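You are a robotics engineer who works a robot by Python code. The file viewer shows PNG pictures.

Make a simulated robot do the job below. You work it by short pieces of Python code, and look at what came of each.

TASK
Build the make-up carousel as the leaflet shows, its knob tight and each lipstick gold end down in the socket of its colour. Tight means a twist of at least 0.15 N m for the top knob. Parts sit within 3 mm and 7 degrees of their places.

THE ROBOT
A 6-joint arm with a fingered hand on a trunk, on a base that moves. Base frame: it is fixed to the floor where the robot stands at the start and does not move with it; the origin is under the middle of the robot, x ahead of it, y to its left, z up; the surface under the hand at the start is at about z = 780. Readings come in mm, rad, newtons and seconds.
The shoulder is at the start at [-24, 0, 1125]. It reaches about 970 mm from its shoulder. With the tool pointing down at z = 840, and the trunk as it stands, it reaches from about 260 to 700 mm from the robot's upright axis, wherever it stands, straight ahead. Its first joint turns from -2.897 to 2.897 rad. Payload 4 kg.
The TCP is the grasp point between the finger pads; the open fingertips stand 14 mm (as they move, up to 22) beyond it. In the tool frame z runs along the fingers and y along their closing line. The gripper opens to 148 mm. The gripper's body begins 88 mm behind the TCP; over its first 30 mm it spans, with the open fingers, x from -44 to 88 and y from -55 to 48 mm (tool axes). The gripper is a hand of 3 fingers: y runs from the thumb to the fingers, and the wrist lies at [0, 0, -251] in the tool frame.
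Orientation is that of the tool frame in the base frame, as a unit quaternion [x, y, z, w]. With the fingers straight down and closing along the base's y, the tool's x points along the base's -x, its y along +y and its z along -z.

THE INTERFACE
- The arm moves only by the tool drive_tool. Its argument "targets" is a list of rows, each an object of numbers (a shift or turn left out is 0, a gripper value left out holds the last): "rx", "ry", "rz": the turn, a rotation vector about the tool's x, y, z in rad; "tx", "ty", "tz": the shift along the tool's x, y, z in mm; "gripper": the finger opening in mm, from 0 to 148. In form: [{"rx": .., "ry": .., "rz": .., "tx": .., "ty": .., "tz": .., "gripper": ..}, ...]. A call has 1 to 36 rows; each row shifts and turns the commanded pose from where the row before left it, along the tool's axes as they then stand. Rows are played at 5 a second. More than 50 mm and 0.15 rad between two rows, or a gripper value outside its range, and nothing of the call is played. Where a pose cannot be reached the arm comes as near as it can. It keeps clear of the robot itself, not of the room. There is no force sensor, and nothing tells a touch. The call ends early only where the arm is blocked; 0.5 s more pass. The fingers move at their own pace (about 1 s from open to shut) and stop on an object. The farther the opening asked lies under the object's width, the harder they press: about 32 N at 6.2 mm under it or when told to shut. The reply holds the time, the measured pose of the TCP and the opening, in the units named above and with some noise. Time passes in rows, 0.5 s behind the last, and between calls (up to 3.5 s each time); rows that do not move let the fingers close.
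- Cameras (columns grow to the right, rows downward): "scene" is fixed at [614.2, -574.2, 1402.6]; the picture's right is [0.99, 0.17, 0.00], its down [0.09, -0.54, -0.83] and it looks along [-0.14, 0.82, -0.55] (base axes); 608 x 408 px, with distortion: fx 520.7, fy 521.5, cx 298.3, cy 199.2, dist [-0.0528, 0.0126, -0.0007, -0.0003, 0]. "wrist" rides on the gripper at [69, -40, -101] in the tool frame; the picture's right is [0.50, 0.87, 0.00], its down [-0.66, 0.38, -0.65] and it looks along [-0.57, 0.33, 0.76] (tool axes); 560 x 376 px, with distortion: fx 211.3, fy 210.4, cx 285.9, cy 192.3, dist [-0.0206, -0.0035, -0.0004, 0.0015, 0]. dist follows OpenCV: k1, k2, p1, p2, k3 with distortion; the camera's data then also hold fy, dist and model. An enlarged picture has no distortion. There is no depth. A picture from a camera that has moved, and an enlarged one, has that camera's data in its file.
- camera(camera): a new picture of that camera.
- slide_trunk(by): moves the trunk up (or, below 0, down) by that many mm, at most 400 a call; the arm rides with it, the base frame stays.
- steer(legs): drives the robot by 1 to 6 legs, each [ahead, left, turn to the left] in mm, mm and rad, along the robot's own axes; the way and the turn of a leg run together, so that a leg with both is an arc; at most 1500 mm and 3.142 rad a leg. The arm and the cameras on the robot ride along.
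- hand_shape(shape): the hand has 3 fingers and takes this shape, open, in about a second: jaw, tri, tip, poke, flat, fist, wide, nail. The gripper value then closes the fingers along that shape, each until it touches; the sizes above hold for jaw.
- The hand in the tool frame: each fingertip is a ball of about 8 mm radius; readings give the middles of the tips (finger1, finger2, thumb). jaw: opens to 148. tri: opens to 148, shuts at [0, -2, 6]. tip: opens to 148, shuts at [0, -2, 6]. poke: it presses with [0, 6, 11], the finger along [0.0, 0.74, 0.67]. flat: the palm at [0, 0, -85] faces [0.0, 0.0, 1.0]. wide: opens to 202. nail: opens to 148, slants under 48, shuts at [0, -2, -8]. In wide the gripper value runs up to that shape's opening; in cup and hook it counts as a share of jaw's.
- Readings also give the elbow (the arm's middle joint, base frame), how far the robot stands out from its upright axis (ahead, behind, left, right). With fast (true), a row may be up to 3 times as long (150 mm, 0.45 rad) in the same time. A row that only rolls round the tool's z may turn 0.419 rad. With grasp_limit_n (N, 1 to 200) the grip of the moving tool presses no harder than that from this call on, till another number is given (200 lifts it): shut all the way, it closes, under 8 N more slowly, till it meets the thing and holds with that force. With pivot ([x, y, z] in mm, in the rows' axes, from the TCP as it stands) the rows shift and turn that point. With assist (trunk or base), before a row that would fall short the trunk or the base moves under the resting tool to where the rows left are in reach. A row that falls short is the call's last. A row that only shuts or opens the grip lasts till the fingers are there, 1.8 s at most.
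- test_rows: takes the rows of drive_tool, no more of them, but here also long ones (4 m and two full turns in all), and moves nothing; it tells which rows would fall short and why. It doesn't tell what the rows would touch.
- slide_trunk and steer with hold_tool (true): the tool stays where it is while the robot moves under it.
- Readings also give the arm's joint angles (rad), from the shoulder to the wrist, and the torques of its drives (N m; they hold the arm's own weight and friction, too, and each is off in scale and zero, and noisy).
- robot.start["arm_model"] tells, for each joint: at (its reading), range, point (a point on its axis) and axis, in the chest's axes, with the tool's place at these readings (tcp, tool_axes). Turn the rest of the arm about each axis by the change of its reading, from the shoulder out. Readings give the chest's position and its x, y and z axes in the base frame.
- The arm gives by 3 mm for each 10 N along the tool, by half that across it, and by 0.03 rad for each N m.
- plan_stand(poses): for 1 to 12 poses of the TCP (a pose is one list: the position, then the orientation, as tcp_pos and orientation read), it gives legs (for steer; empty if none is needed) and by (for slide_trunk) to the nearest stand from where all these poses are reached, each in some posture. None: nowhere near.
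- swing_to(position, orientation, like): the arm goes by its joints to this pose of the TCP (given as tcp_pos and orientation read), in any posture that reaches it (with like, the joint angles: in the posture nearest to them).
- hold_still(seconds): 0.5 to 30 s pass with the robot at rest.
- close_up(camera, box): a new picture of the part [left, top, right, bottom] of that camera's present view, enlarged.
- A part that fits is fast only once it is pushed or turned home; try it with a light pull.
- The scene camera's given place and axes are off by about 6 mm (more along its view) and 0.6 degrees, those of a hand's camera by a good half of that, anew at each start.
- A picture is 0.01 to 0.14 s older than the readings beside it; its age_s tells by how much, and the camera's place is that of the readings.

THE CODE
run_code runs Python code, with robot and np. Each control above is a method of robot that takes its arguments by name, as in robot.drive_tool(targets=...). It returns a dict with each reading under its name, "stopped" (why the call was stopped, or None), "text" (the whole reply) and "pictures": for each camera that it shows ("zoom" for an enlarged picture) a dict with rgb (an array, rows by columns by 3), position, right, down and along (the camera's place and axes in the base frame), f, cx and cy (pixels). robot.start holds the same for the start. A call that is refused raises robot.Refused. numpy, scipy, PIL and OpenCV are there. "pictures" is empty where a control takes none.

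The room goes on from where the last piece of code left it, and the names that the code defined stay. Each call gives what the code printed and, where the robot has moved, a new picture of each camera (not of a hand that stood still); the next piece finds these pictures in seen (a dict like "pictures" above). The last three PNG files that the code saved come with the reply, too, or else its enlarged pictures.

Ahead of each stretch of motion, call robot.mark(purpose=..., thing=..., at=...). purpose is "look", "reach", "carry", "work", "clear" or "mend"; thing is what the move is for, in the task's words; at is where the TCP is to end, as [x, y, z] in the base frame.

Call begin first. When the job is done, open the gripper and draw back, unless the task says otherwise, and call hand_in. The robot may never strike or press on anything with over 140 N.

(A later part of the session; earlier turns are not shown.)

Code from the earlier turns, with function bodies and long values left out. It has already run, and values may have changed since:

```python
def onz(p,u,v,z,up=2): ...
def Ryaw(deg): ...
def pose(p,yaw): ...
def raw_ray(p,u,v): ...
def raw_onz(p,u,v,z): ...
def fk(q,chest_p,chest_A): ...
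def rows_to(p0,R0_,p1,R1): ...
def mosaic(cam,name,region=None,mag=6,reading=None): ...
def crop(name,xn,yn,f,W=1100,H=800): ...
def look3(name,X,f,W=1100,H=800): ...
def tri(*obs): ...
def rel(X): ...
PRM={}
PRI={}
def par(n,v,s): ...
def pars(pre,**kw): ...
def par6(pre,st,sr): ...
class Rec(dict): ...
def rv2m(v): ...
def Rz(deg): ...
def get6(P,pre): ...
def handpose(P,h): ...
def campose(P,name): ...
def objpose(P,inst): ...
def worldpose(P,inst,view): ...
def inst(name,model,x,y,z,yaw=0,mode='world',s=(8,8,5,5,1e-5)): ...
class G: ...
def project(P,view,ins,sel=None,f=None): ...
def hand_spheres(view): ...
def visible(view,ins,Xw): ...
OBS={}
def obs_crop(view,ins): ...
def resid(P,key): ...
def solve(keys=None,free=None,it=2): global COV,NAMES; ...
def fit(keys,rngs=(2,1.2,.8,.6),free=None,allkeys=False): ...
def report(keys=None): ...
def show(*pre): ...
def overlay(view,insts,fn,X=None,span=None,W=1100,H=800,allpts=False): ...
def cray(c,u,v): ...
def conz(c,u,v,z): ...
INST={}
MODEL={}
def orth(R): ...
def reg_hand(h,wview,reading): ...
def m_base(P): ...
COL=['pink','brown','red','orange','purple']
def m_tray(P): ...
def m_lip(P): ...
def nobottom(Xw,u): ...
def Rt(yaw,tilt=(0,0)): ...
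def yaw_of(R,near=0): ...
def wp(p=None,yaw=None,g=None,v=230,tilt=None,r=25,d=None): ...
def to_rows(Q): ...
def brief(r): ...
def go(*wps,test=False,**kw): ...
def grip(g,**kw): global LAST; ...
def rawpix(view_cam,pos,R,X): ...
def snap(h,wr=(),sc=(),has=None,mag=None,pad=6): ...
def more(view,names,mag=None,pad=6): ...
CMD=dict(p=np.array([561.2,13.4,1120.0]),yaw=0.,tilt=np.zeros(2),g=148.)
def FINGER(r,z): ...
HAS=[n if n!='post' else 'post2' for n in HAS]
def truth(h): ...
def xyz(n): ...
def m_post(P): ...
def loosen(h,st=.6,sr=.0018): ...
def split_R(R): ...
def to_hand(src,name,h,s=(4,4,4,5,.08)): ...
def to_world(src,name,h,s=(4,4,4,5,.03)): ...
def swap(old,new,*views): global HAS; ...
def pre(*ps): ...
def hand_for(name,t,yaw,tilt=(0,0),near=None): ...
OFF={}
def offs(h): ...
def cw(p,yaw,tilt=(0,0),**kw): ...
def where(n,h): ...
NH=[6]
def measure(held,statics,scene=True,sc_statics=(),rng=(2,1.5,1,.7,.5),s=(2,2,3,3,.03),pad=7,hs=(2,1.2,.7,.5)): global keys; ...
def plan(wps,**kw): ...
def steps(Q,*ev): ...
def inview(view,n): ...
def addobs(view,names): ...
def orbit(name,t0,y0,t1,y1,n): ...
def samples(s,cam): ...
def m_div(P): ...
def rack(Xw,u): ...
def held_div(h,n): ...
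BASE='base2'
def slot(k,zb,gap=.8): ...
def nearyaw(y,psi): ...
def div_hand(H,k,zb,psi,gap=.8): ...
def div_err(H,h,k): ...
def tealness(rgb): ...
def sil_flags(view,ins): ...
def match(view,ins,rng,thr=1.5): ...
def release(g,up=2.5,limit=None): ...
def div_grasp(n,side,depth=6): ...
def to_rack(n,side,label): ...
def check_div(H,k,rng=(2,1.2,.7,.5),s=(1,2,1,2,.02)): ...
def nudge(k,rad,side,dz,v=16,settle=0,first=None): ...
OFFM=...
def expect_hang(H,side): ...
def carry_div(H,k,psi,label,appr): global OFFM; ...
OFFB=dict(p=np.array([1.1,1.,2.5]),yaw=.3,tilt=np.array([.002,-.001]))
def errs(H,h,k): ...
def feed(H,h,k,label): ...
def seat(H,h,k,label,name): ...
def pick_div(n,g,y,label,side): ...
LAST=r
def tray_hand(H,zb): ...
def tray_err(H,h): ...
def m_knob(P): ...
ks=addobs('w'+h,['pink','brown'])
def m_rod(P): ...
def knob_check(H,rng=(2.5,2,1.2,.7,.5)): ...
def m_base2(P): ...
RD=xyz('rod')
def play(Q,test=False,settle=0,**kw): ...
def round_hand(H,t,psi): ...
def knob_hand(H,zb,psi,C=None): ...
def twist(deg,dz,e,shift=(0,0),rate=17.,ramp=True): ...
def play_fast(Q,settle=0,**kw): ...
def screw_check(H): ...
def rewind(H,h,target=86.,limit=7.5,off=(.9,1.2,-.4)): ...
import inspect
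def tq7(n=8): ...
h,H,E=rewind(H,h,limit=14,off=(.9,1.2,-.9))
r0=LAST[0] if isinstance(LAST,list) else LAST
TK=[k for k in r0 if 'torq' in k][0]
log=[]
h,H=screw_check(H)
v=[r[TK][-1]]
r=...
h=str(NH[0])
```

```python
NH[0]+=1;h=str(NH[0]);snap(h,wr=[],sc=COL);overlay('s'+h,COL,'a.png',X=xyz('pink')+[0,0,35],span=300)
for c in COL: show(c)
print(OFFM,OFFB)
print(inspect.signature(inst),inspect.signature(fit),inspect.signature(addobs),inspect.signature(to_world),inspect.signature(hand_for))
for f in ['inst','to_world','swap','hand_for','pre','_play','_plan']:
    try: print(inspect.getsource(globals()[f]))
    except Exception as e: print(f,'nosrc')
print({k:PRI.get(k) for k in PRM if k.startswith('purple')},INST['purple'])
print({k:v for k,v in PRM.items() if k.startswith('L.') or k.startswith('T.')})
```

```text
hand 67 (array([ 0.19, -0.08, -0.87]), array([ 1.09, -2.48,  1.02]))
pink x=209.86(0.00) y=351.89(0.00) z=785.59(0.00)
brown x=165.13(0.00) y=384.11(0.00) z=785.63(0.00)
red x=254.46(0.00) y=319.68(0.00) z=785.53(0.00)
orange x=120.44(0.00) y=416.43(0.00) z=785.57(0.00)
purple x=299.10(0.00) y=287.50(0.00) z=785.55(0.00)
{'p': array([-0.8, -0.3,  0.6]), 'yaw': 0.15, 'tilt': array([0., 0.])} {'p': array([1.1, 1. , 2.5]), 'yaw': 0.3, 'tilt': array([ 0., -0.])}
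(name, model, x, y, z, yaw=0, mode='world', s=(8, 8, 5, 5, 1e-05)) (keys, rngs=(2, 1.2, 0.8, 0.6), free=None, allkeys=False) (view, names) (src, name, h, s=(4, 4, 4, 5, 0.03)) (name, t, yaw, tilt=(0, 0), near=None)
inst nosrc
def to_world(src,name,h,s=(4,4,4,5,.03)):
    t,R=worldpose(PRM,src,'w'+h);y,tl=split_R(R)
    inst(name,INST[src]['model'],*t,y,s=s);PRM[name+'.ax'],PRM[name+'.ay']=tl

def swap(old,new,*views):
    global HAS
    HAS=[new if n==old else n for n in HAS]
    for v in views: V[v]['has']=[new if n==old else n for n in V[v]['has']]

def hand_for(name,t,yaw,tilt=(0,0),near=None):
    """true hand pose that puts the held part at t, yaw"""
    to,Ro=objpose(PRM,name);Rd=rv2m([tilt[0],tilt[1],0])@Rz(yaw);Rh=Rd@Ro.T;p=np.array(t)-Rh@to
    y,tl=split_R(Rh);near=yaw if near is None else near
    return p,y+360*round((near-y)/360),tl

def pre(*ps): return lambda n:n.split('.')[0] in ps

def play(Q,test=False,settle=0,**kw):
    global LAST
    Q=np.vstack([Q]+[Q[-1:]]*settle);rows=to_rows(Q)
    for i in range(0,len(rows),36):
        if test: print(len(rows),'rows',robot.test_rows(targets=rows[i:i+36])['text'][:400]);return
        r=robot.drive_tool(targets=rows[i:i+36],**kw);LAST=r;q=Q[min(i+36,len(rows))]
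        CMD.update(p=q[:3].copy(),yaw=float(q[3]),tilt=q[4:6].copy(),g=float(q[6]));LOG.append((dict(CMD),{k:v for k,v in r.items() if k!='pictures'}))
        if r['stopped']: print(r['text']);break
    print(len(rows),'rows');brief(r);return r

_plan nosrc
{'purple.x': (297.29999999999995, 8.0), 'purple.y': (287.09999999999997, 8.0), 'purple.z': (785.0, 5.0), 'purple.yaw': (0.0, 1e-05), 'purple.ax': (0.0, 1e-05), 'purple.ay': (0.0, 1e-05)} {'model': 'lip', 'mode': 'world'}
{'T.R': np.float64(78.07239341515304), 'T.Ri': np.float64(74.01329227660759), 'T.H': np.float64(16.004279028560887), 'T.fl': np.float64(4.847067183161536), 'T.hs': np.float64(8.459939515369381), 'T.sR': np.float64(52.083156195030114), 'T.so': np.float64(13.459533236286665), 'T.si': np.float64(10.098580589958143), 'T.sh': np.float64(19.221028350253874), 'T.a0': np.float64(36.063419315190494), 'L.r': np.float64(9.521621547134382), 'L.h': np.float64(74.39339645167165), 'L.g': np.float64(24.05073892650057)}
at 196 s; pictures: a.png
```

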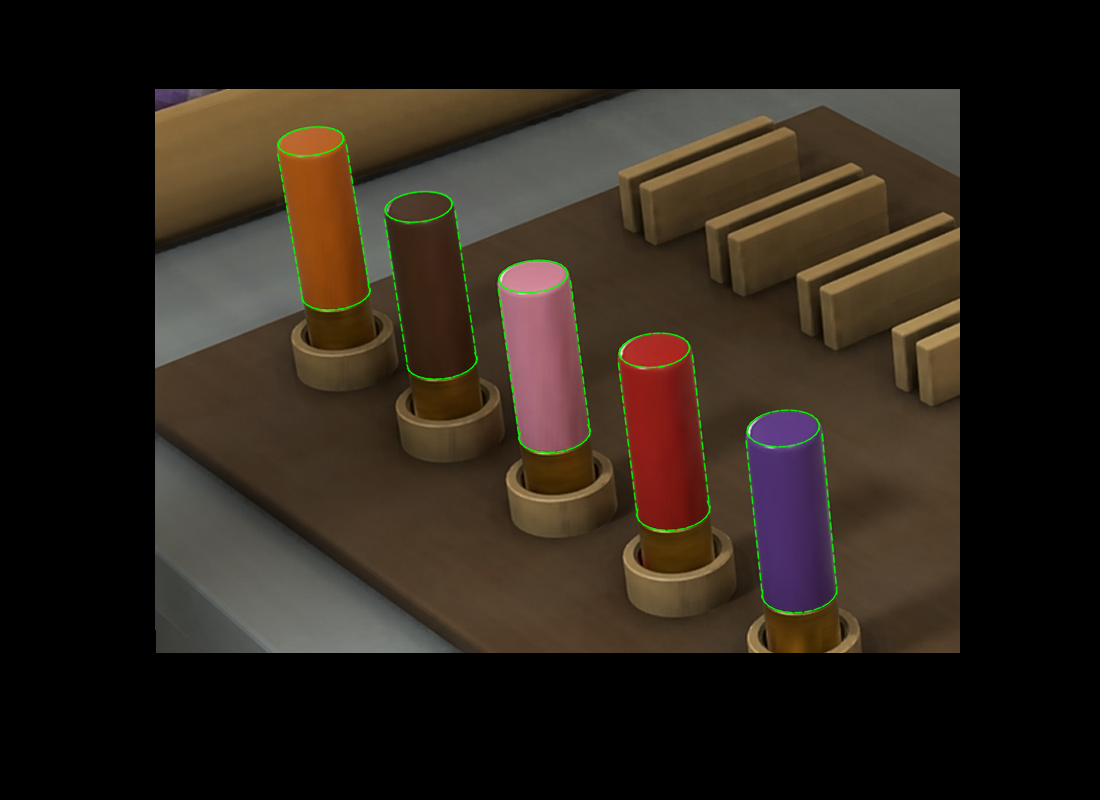

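```python
robot.mark(purpose='clear',thing='knob',at=[689.6,-17.7,965.])
ok=release(39,up=2.5);print('free',ok)
assert ok
to_world(H,'knobF','66',s=(1,1,1,1e-5,.02));swap(H,'knobF');print(HAS)
OFFC={k:np.copy(v) for k,v in OFF.items()}
OFF.update(p=np.array([-.8,-.3,-1.]),yaw=.2,tilt=np.array([0.,0.]))
tp=xyz('purple');G=np.r_[tp[:2],852.]
robot.mark(purpose='reach',thing='purple lipstick',at=G.tolist())
p0=CMD['p'].copy()
Q=plan([wp(p0+[0,0,42],CMD['yaw'],v=150,r=15),cw(G+[0,0,55],-66,r=30),cw(G,-66,v=110)])
print(np.round(Q[:,:4],1))
play(Q,test=True)
```

```text
2 rows
t 197.9 tcp [691.6 -16.9 929. ] -cmd [ 1.42  1.35 -1.16] yaw -140.74 (cmd -141.00) tilt mrad [1.21 2.56] gap 37.6 stopped None
   tips [[23.0, 14.0, 6.7], [-24.6, 14.3, 5.9], [-0.1, -27.2, 6.4]] tq [1.59, -25.59, -0.13, -8.22, 0.14, -0.01, -0.1] q [0.396, 0.709, 0.0, 1.36, 0.065, 0.955, 0.991]
tip radii [26.93 28.45 27.2 ]
free True
['base2', 'postE', 'e4', 'e3', 'e2', 'e1', 'trayB', 'orange', 'brown', 'pink', 'red', 'purple', 'knobF', 'rod']
[[ 690.2  -18.3  930.2 -141. ]
 [ 690.2  -18.3  940.6 -141. ]
 [ 687.7  -16.3  967.4 -140.5]
 [ 662.9    3.1  967.7 -135.8]
 [ 628.2   30.4  962.  -129.1]
 [ 593.1   57.8  956.2 -122.4]
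 [ 558.1   85.3  950.4 -115.7]
 [ 523.   112.8  944.7 -109. ]
 [ 488.   140.3  938.9 -102.2]
 [ 453.   167.8  933.2  -95.5]
 [ 417.9  195.3  927.4  -88.8]
 [ 382.9  222.7  921.6  -82.1]
 [ 347.8  250.2  915.9  -75.4]
 [ 314.7  276.2  909.2  -69. ]
 [ 300.3  287.5  885.4  -66.3]
 [ 299.9  287.8  863.5  -66.2]
 [ 299.9  287.8  853.   -66.2]]
16 rows ok
at 198 s; pictures: scene, wrist
```

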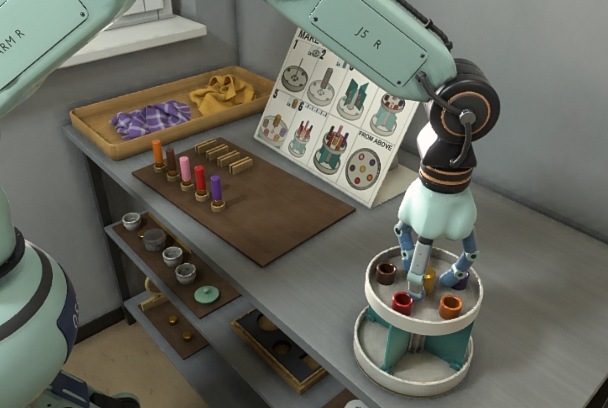

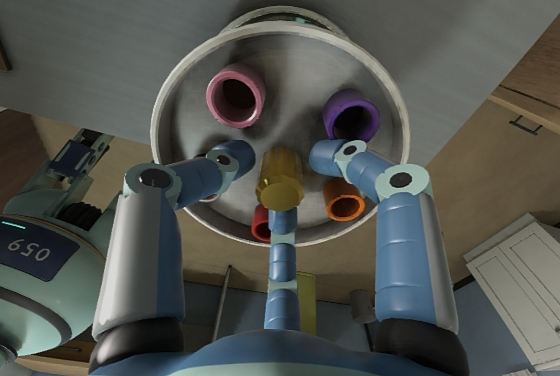

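```python
NH[0]+=1;hT=str(NH[0]);snap(hT,wr=['trayB','knobF'],sc=[]);loosen(hT)
Q=plan([wp(p0+[0,0,50],CMD['yaw'],v=150,r=15),cw(G+[0,0,58],-66,r=28),cw(G,-66,v=110)])
r=play(Q,settle=0)
NH[0]+=1;h=str(NH[0]);snap(h,wr=['purple','red'],sc=['trayB','knobF',BASE]);loosen(h)
inst('trayC','tray',*xyz('trayB'),PRM['trayB.yaw']-1.7,s=(2,2,.3,2,.003));PRM['trayC.ax'],PRM['trayC.ay']=PRM['trayB.ax'],PRM['trayB.ay']
swap('trayB','trayC','w'+hT,'s'+h)
kt=addobs('w'+hT,['trayC'])+addobs('s'+h,['trayC']);fit(kt,(2,1.2,.7,.5),free=pre('trayC','h_'+hT));report(kt);show('trayC');show('trayB')
ks=addobs('w'+h,['purple','red']);fit(ks,(2,1.2,.7,.5),free=pre('h_'+h));report(ks);offs(h);print(truth(h))
overlay('s'+h,['trayC','knobF',BASE,'e1','e2','e3','e4'],'b.png',X=RD+[0,0,-35],span=280);overlay('w'+h,['purple','red'],'a.png',X=tp+[0,0,45],span=130)
```

```text
hand 68 (array([-2.01,  0.01, -0.12]), array([-0.94,  0.88,  0.84]))
Traceback (most recent call last):
  File "code94", line 1, in <module>
    NH[0]+=1;hT=str(NH[0]);snap(hT,wr=['trayB','knobF'],sc=[]);loosen(hT)
                           ~~~~^^^^^^^^^^^^^^^^^^^^^^^^^^^^^^^
  File "code15", line 37, in m_tray
    g=G();g.cyl(0,0,P['T.R'],-P['T.fl'],P['T.H'],P['T.Ri']);g.circ(0,0,P['T.H'],P['T.R'],48);g.circ(0,0,P['T.H'],P['T.Ri'],48);g.circ(0,0,-P['T.fl'],P['T.R'],48)
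TypeError: 'numpy.ndarray' object is not callable
at 198 s; pictures: none, as the robot has not moved
```

```python
GP=G.copy()
import gc
c=[o for o in object.__subclasses__() if o.__name__=='G'];print(c,[[m for m in dir(x) if not m.startswith('__')] for x in c])
import linecache
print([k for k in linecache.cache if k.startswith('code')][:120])
```

```text
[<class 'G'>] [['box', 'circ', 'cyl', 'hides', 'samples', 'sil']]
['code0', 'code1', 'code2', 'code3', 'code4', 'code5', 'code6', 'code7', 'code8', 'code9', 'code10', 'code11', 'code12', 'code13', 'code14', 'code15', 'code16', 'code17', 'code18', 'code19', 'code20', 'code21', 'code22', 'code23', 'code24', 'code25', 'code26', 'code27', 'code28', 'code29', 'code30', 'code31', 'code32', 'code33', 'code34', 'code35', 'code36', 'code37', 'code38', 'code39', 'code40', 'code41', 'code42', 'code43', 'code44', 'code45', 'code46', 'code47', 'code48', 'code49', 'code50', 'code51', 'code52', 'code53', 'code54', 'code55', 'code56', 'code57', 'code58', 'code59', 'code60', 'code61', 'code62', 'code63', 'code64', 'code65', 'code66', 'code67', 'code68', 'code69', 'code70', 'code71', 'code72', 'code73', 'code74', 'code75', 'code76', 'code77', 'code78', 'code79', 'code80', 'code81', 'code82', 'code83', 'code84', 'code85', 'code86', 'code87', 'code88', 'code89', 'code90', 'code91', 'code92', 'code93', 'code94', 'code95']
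at 198 s; pictures: none, as the robot has not moved
```

```python
G=c[0]
NH[0]+=1;hT=str(NH[0]);snap(hT,wr=['trayB','knobF'],sc=[]);loosen(hT)
robot.mark(purpose='reach',thing='purple lipstick',at=GP.tolist())
Q=plan([wp(p0+[0,0,50],CMD['yaw'],v=150,r=15),cw(GP+[0,0,58],-66,r=28),cw(GP,-66,v=110)])
r=play(Q,settle=0)
NH[0]+=1;h=str(NH[0]);snap(h,wr=['purple','red'],sc=['trayB','knobF',BASE]);loosen(h)
inst('trayC','tray',*xyz('trayB'),PRM['trayB.yaw']-1.7,s=(2,2,.3,2,.003));PRM['trayC.ax'],PRM['trayC.ay']=PRM['trayB.ax'],PRM['trayB.ay']
swap('trayB','trayC','w'+hT,'s'+h)
kt=addobs('w'+hT,['trayC'])+addobs('s'+h,['trayC']);fit(kt,(2,1.2,.7,.5),free=pre('trayC','h_'+hT));report(kt);show('trayC');show('trayB')
ks=addobs('w'+h,['purple','red']);fit(ks,(2,1.2,.7,.5),free=pre('h_'+h));report(ks);offs(h);print(truth(h))
overlay('s'+h,['trayC','knobF',BASE,'e1','e2','e3','e4'],'b.png',X=RD+[0,0,-35],span=280);overlay('w'+h,['purple','red'],'a.png',X=tp+[0,0,45],span=130)
```

```text
hand 69 (array([-2.01,  0.01, -0.12]), array([-0.94,  0.88,  0.84]))
17 rows
t 201.7 tcp [299.1 286.7 850.2] -cmd [-0.8 -1.1 -2.8] yaw -65.66 (cmd -66.20) tilt mrad [ 5.04 -3.25] gap 38.1 stopped None
   tips [[23.6, 13.8, 5.9], [-24.6, 14.3, 5.9], [-0.1, -27.2, 6.4]] tq [0.47, -20.6, -0.19, -4.85, 0.21, -0.06, -0.15] q [-0.55, 0.553, 0.0, 2.028, -0.159, 0.447, 0.805]
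hand 70 (array([ 1.81,  0.74, -0.16]), array([-1.6 ,  1.7 , -4.05]))
('w69', 'trayC') 221 of 224 med 0.71 px = 0.08 mm
('s70', 'trayC') 347 of 347 med 0.40 px = 0.09 mm
trayC x=690.20(0.06) y=-17.06(0.24) z=901.92(0.20) yaw=57.68(0.06) ax=-0.0001(0.0011) ay=0.0010(0.0012)
trayB x=690.15(0.00) y=-16.93(0.00) z=901.82(0.00) yaw=59.40(0.00) ax=0.0012(0.0000) ay=0.0002(0.0000)
('w70', 'purple') 64 of 64 med 1.21 px = 0.13 mm
('w70', 'red') 59 of 62 med 0.94 px = 0.10 mm
true-cmd [ 1.15  0.43 -3.32] yaw 0.81 tilt mrad [ 5.5  -2.79]
(array([301.05, 288.23, 849.68]), np.float64(-65.390509659438), array([ 0.01, -0.  ]))
at 202 s; pictures: scene, wrist, b.png, a.png
```

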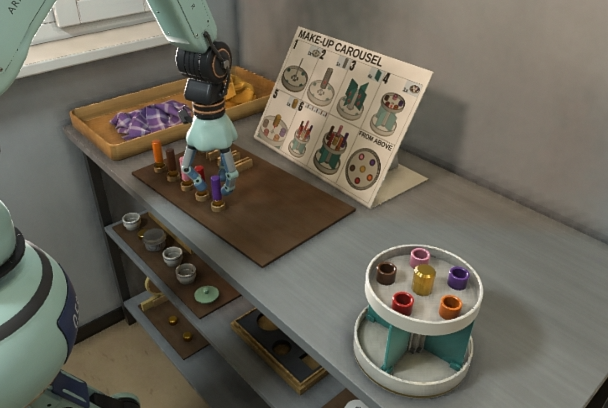

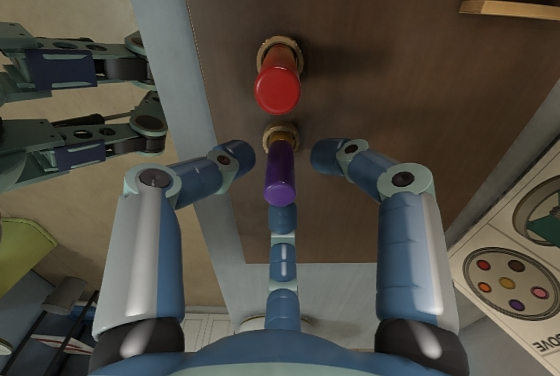

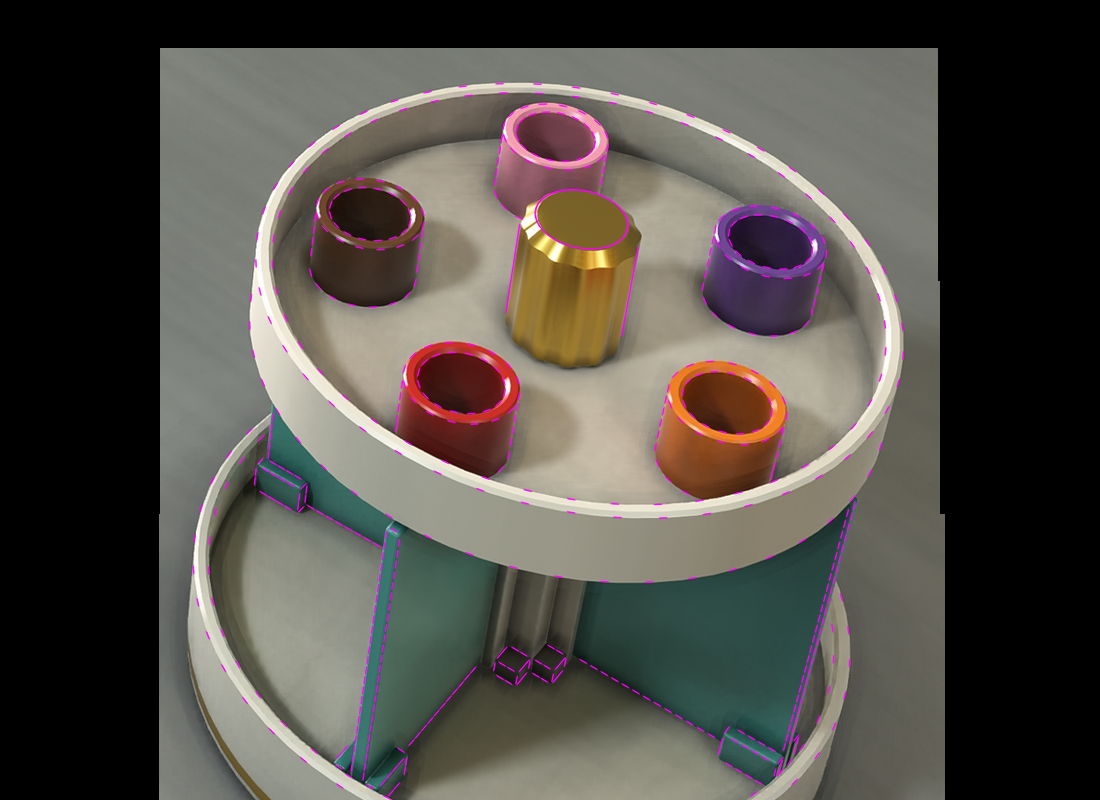

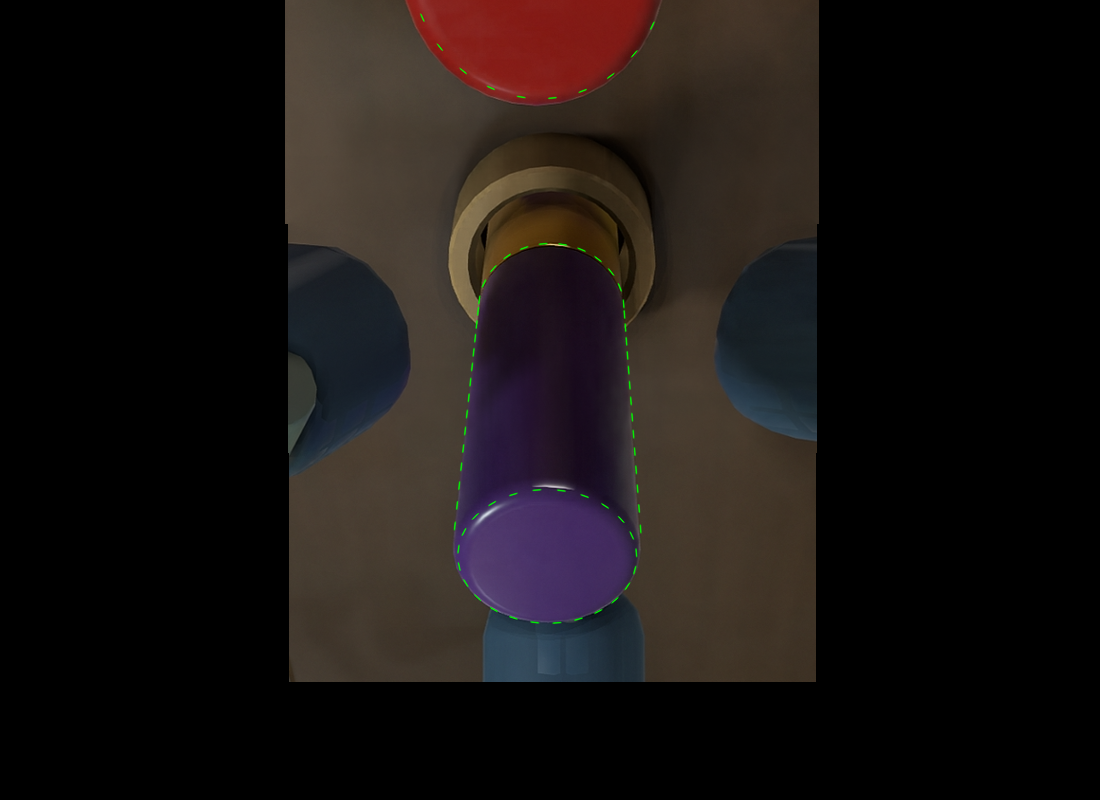

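```python
EG=np.array([.3,-.7,0])
def take(col,h):
    p,y,tl=truth(h);d=xyz(col)-(p+Rz(y)@EG);d[2]=0;print('off centre',d)
    q0=np.r_[CMD['p'],CMD['yaw'],CMD['tilt'],CMD['g']];Q=[q0]
    if np.hypot(*d[:2])>.7:
        q1=q0.copy();q1[:3]+=.75*d;Q.append(q1)
    q2=Q[-1].copy();q2[6]=0;Q+= [q2,q2]
    r=play(np.array(Q),grasp_limit_n=7.5);return r
r=take('purple',h)
def inhand(col,nb):
    NH[0]+=1;h=str(NH[0]);snap(h,wr=[col]+nb,sc=[col]);loosen(h)
    ks=addobs('w'+h,nb)
    if ks: fit(ks,(2,1.2,.7,.5),free=pre('h_'+h))
    H=col+'@'+h;to_hand(col,H,h,s=(2,2,.5,1e-5,.04));swap(col,H,'w'+h,'s'+h)
    kh=addobs('w'+h,[H])+addobs('s'+h,[H]);fit(kh,(2,1.5,1,.7,.5),free=pre(H));report(ks+kh);show(H);where(H,h);offs(h)
    return h,H
h,H=inhand('purple',['red'])
overlay('w'+h,[H,'red'],'a.png',X=tp+[0,0,45],span=130);overlay('s'+h,[H,'red'],'b.png',X=tp+[0,0,45],span=160)
```

```text
off centre [-1.44 -0.17  0.  ]
3 rows
t 203.3 tcp [299.  289.3 851.7] -cmd [ 0.18  1.63 -1.3 ] yaw -65.76 (cmd -66.20) tilt mrad [ 5.04 -3.26] gap 14.5 stopped None
   tips [[14.0, 8.0, 6.1], [-12.5, 8.3, 6.8], [-0.1, -14.5, 6.2]] tq [0.06, -20.53, -0.56, -5.2, 0.07, -0.01, -0.13] q [-0.552, 0.552, 0.0, 2.032, -0.161, 0.445, 0.806]
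hand 71 (array([ 0.79, -1.01, -1.06]), array([ 2.09,  0.57, -1.1 ]))
('w71', 'red') 60 of 62 med 0.39 px = 0.04 mm
('w71', 'purple@71') 41 of 41 med 0.70 px = 0.08 mm
('s71', 'purple@71') 49 of 50 med 0.58 px = 0.20 mm
purple@71 x=0.69(0.09) y=0.18(0.07) z=-64.27(0.07) ax=-0.0094(0.0014) ay=-0.0308(0.0015)
purple@71 at [300.26 287.95 786.16] yaw -0.00 tilt mrad [-27.22  -7.6 ]
true-cmd [ 0.76  0.54 -2.57] yaw 0.39 tilt mrad [ 4.72 -3.56]
at 203 s; pictures: scene, wrist, a.png, b.png
```

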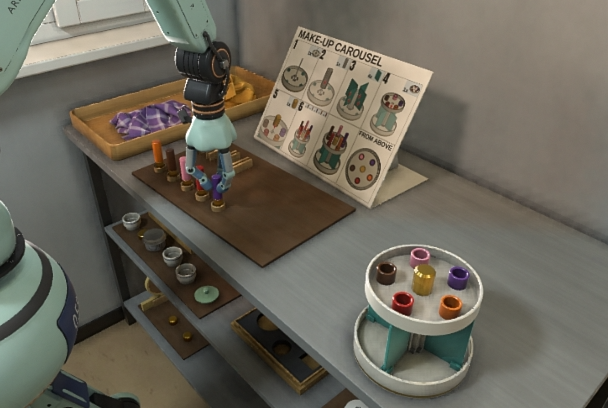

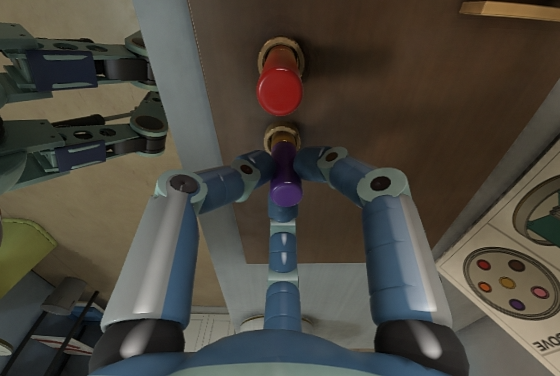

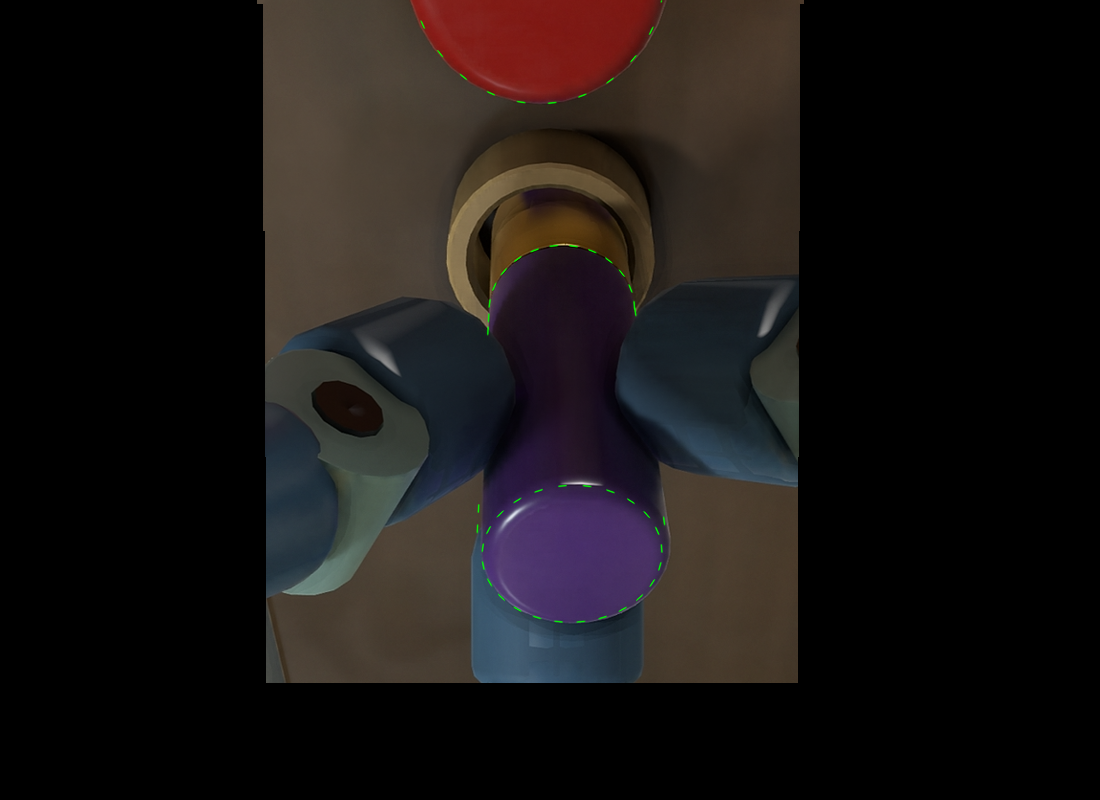

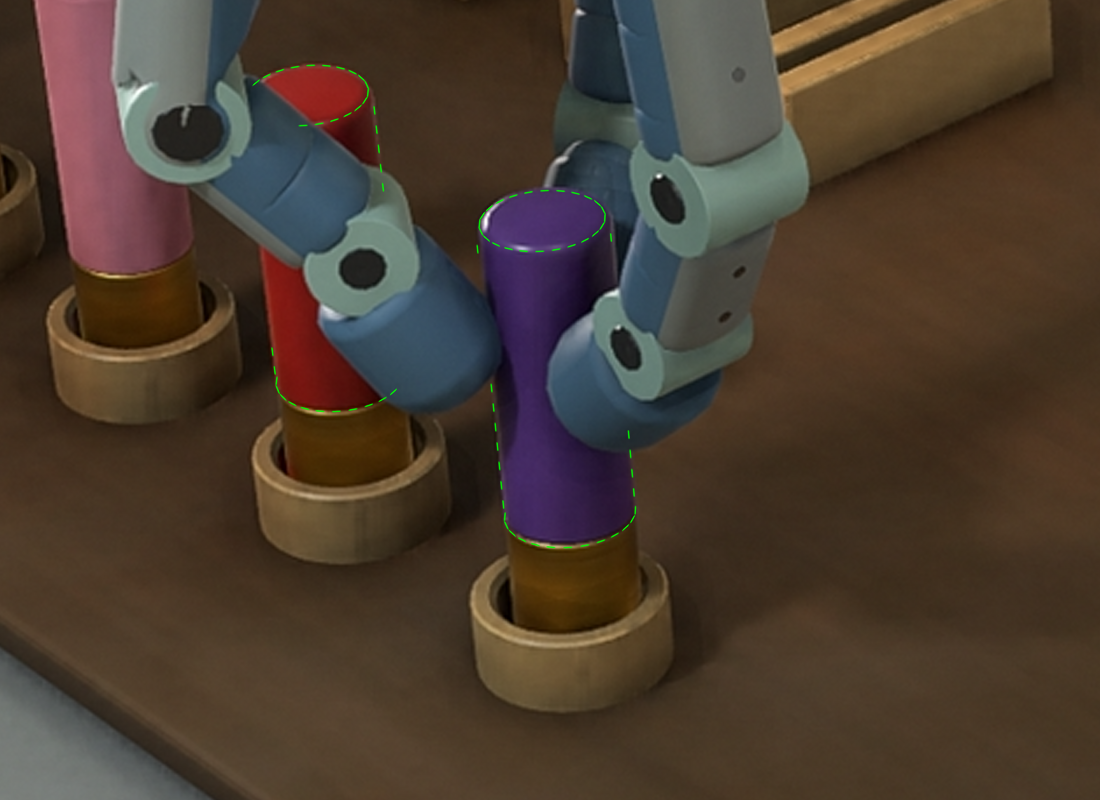

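```python
TR='trayC'
def sock(col):
    t,R=objpose(PRM,TR);a=np.radians(PRM['T.a0']+72*COL.index(col));return t+R@[PRM['T.sR']*np.cos(a),PRM['T.sR']*np.sin(a),0]
OFFC=dict(p=np.array([1.,1.2,-1.]),yaw=.3,tilt=np.array([.004,-.004]))
def carry(col,H,psi,zf,hov=25.,test=False):
    global OFFM
    OFFM={k:np.copy(v) for k,v in OFF.items()};p0=CMD['p'].copy()
    OFF.update({k:np.copy(v) for k,v in OFFC.items()});S=sock(col)
    p,y,tl=round_hand(H,S+[0,0,hov],psi);top=p+[0,0,zf-S[2]-hov]
    u=(top-p0)[:2];u=u/np.linalg.norm(u);mid=top-np.r_[u*150,0]
    Q=plan([wp(p0+[0,0,48],CMD['yaw'],v=120,r=18),cw(mid,y,tl,r=60),cw(top,y,tl,v=200,r=18),cw(p,y,tl,v=90)])
    print(np.round(Q[:,:4],1))
    if test: return play(Q,test=True)
    robot.mark(purpose='carry',thing=col+' lipstick',at=(p-[0,0,hov]).tolist());return play(Q,settle=1)
print({c:sock(c) for c in COL})
r=carry('purple',H,-68.,958)
h,H=measure(H,[TR],rng=(3,2,1.5,1,.7,.5),s=(3,3,1.5,1e-5,.05),sc_statics=[TR])
S=sock('purple');print('foot - socket',worldpose(PRM,H,'w'+h)[0]-S)
overlay('w'+h,[H,TR],'a.png',X=S+[0,0,55],span=130);overlay('s'+h,[H,TR],'b.png',X=S+[0,0,50],span=160)
```

```text
{'pink': array([686.8 ,  34.92, 901.92]), 'brown': array([639.72,  -4.23, 901.97]), 'red': array([662.4 , -61.1 , 901.95]), 'orange': array([723.5 , -57.1 , 901.89]), 'purple': array([738.58,   2.24, 901.87])}
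[[ 298.8  287.7  853.   -66.2]
 [ 298.8  287.7  863.6  -66.2]
 [ 299.   287.5  887.1  -66.2]
 [ 315.8  276.5  907.6  -66.3]
 [ 349.2  254.5  920.7  -66.5]
 [ 384.9  231.   934.6  -66.8]
 [ 420.7  207.4  948.6  -67. ]
 [ 456.4  183.8  962.6  -67.3]
 [ 492.2  160.3  976.6  -67.5]
 [ 528.   136.7  990.5  -67.7]
 [ 563.7  113.2 1004.5  -68. ]
 [ 599.2   89.8 1015.8  -68.2]
 [ 633.9   67.1 1021.8  -68.3]
 [ 667.2   45.3 1023.3  -68.3]
 [ 700.    23.9 1023.3  -68.3]
 [ 729.8    4.5 1021.7  -68.3]
 [ 737.3   -0.4 1002.4  -68.3]
 [ 737.3   -0.4  992.1  -68.3]]
18 rows
t 207.2 tcp [737.9   1.2 991. ] -cmd [ 0.57  1.65 -1.13] yaw -67.83 (cmd -68.30) tilt mrad [26.64  3.78] gap 14.5 stopped None
   tips [[14.7, 8.4, 5.4], [-12.1, 6.4, 5.2], [-0.9, -13.0, 6.0]] tq [2.6, -26.45, -0.23, -8.87, 0.08, -0.03, -0.15] q [0.394, 0.778, 0.0, 1.03, 0.084, 1.211, -0.271]
hand 72 (array([ 0.53,  0.1 , -0.19]), array([0.71, 0.74, 1.22]))
purple@72 at [739.07   4.1  926.76] yaw -1.93 tilt mrad [7.97 3.71]
purple@72 x=-0.58(0.09) y=0.51(0.08) z=-63.79(0.10) ax=-0.0065(0.0015) ay=-0.0181(0.0017)
('w72', 'trayC') 241 of 261 med 0.46 px = 0.07 mm
('w72', 'purple@72') 40 of 43 med 1.01 px = 0.11 mm
('s72', 'purple@72') 44 of 50 med 0.45 px = 0.10 mm
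true-cmd [ 1.77  2.08 -1.62] yaw 0.55 tilt mrad [-0.89 -2.32]
foot - socket [ 0.5   1.85 24.89]
at 207 s; pictures: scene, wrist, a.png, b.png
```

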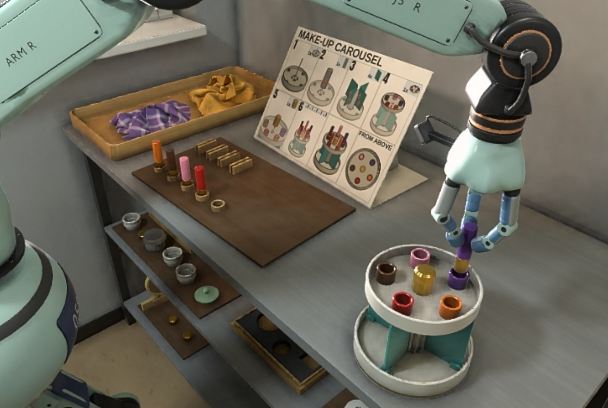

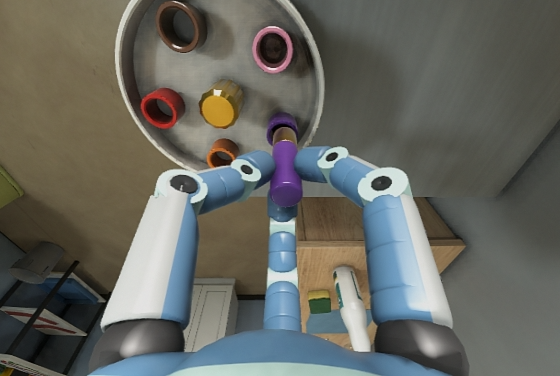

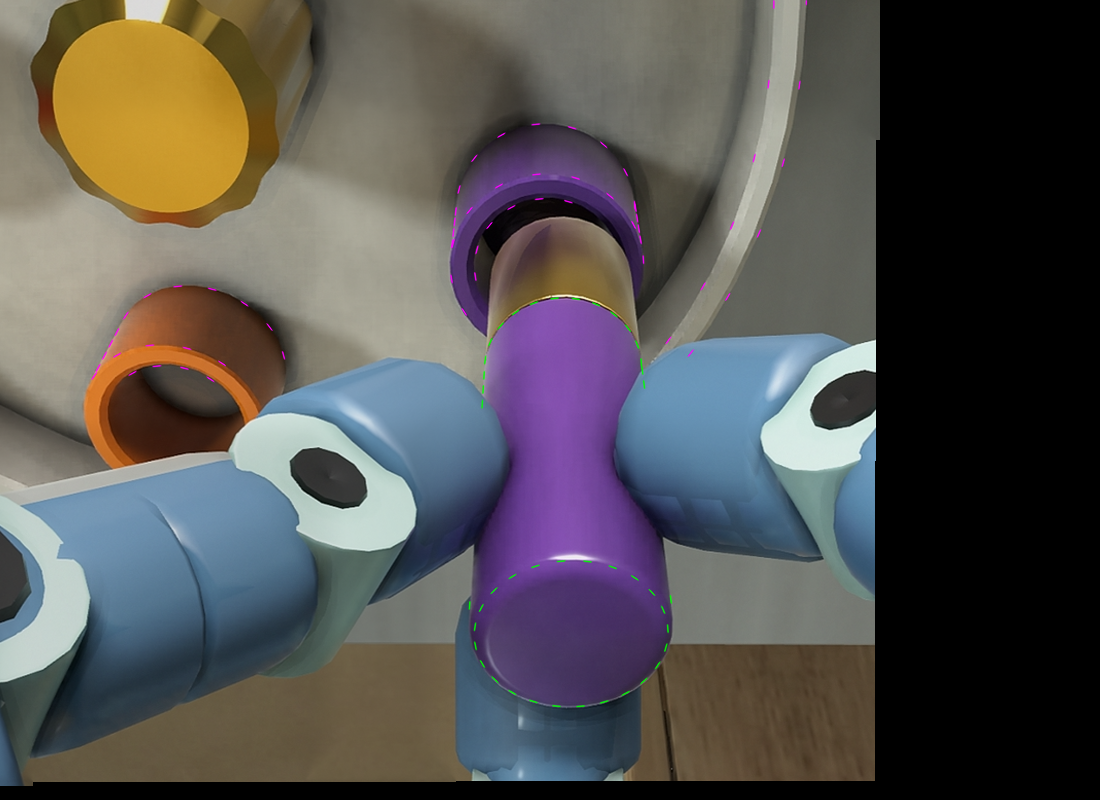

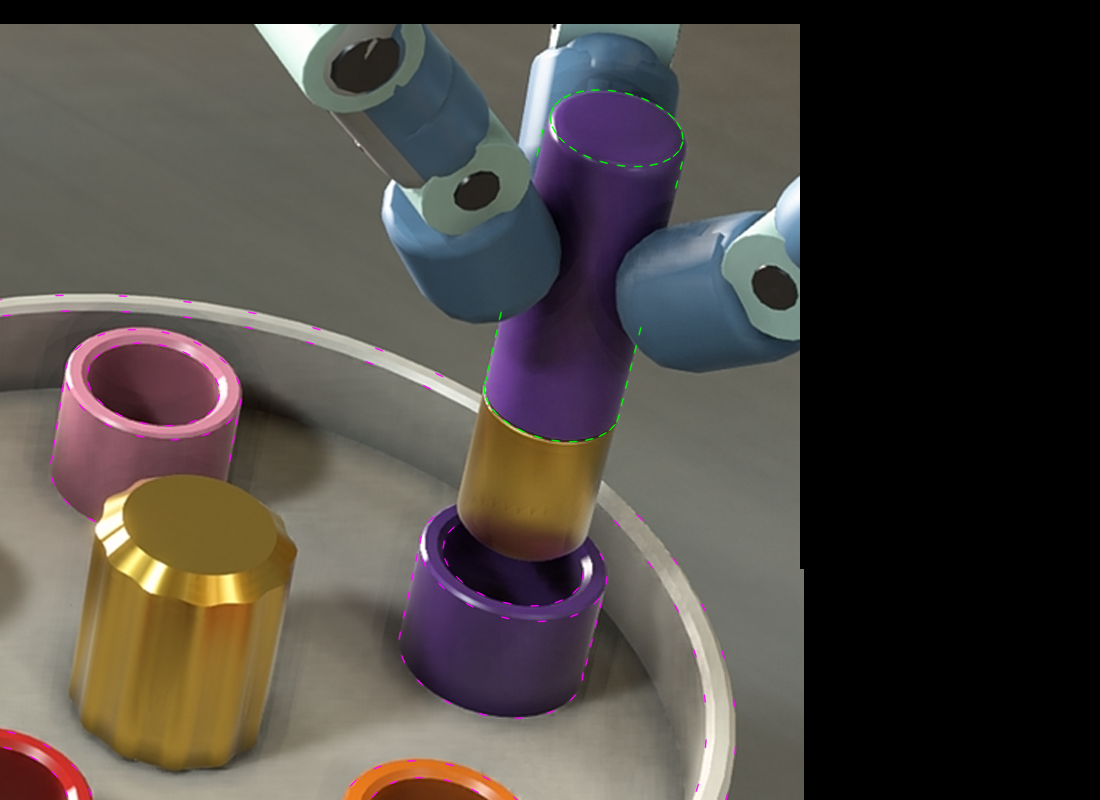

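```python
MN=[k for k,v in globals().items() if isinstance(v,dict) and 'lip' in v and 'tray' in v];print(MN)
def m_lipf(P):
    g=m_lip(P);g.sil(0,0,P['L.rg'],2.5,P['L.g']-1.5,8);g.circ(0,0,P['L.fz'],P['L.rg']-.3,24);return g
globals()[MN[0]]['lipf']=m_lipf
PRM['L.rg']=9.45;PRI['L.rg']=(9.45,.3);PRM['L.fz']=.6;PRI['L.fz']=(.6,2)
INST[H]['model']='lipf'
kh=[('w'+h,H),('s'+h,H)]
for k in kh: OBS[k]={}
fit(kh,(2,1.5,1,.7,.5),free=lambda n:n.startswith(H+'.') or n in('L.rg','L.fz'));report(kh);show(H);print(PRM['L.rg'],PRM['L.fz']);where(H,h)
print('foot - socket',worldpose(PRM,H,'w'+h)[0]-S)
overlay('w'+h,[H,TR],'a.png',X=S+[0,0,35],span=80);overlay('s'+h,[H,TR],'b.png',X=S+[0,0,35],span=90)
```

```text
['MODEL']
('w72', 'purple@72') 56 of 59 med 0.55 px = 0.07 mm
('s72', 'purple@72') 61 of 66 med 0.40 px = 0.09 mm
purple@72 x=-0.82(0.06) y=0.45(0.04) z=-63.78(0.05) ax=-0.0080(0.0010) ay=-0.0137(0.0013)
9.507442897131508 0.6
purple@72 at [738.92   4.29 926.78] yaw -1.93 tilt mrad [11.5   6.75]
foot - socket [ 0.35  2.05 24.91]
at 207 s; pictures: a.png, b.png
```

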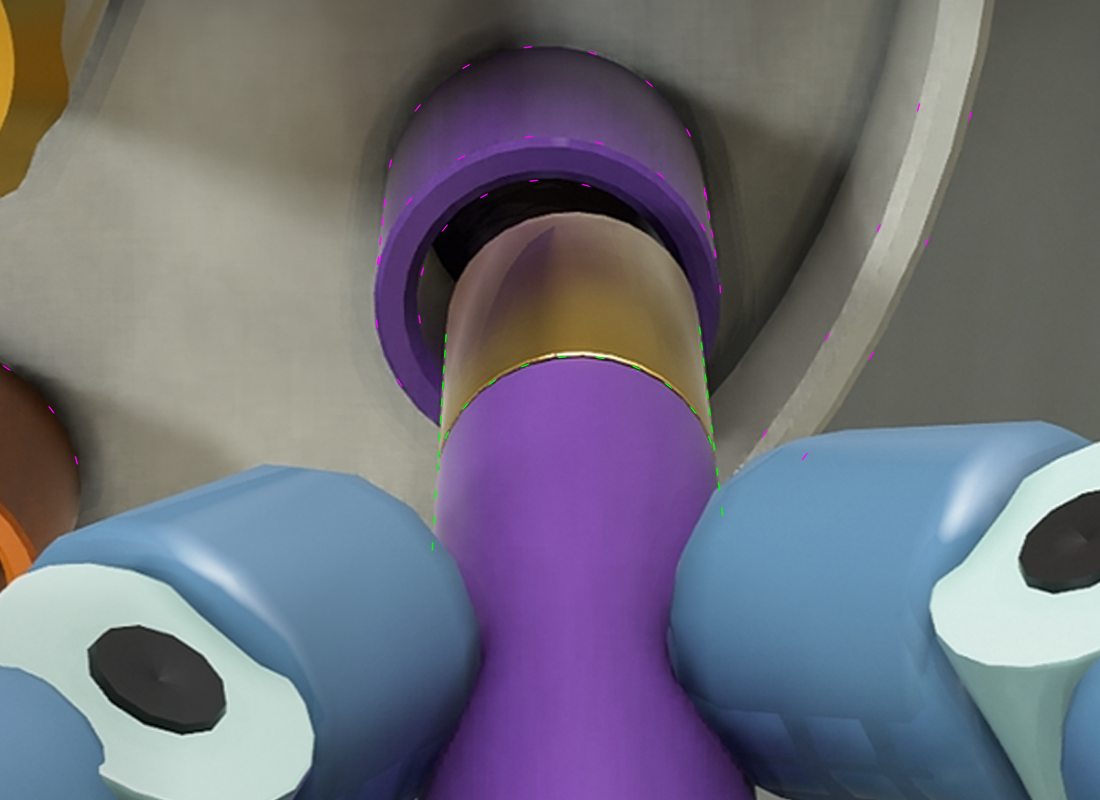

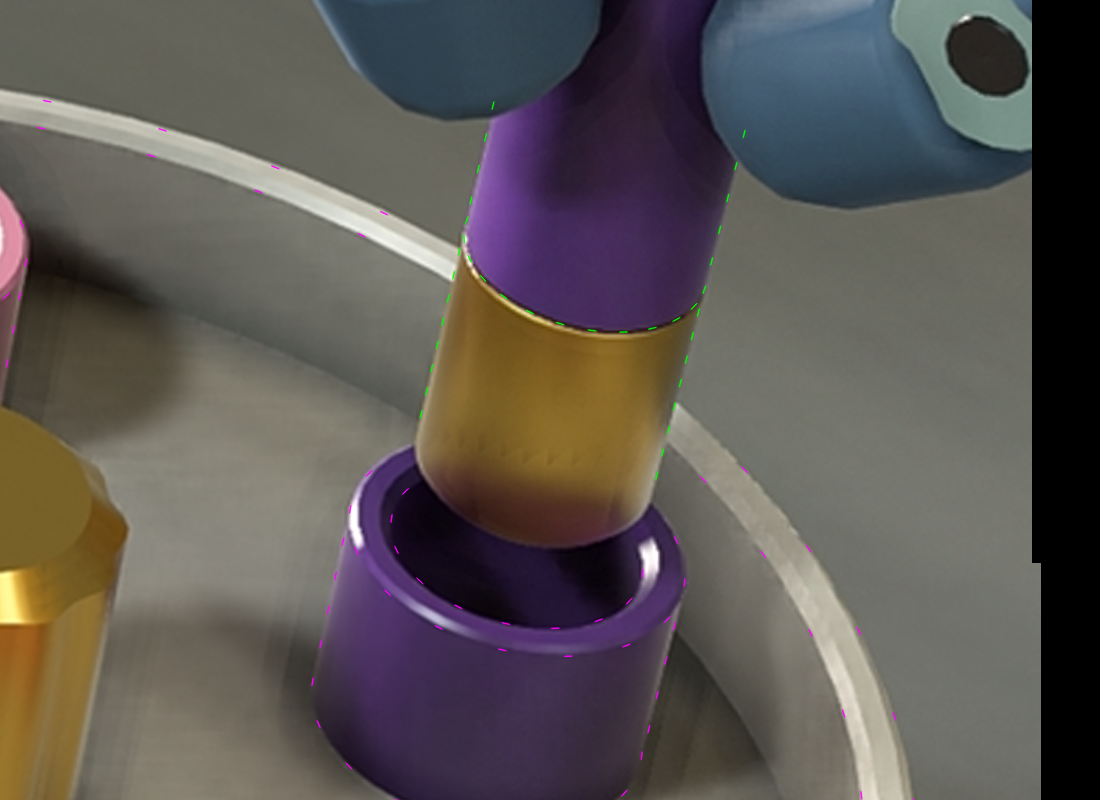

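```python
def m_lipf(P):
    g=G();r=P['L.r'];g.cyl(0,0,r,P['L.g'],P['L.h']-1);g.sil(0,0,r,P['L.g']+1,P['L.h']-3,14);g.circ(0,0,P['L.h']-1,r-.6,24);g.circ(0,0,P['L.g'],r,24)
    g.cyl(0,0,P['L.rg'],P['L.fz'],P['L.g']);g.sil(0,0,P['L.rg'],2.5,P['L.g']-1.5,8);g.circ(0,0,P['L.fz'],P['L.rg'],24);return g
MODEL['lipf']=m_lipf
PRM['L.rg']=9.3;PRI['L.rg']=(9.3,.3);PRM['L.fz']=1.5;PRI['L.fz']=(1.5,2)
for k in kh: OBS[k]={}
fit(kh,(2,1.5,1,.7,.5),free=lambda n:n.startswith(H+'.') or n in('L.rg','L.fz'));report(kh);show(H);print(PRM['L.rg'],PRM['L.fz']);where(H,h)
print('foot - socket',worldpose(PRM,H,'w'+h)[0]-S)
overlay('w'+h,[H,TR],'a.png',X=S+[0,0,35],span=80);overlay('s'+h,[H,TR],'b.png',X=S+[0,0,35],span=90)
```

```text
('w72', 'purple@72') 68 of 71 med 0.41 px = 0.05 mm
('s72', 'purple@72') 74 of 79 med 0.42 px = 0.09 mm
purple@72 x=-0.81(0.05) y=0.46(0.04) z=-63.78(0.06) ax=-0.0080(0.0010) ay=-0.0135(0.0012)
9.500422333704662 1.1162812258954027
purple@72 at [738.93   4.29 926.77] yaw -1.93 tilt mrad [11.63  6.84]
foot - socket [ 0.36  2.05 24.9 ]
at 207 s; pictures: a.png, b.png
```

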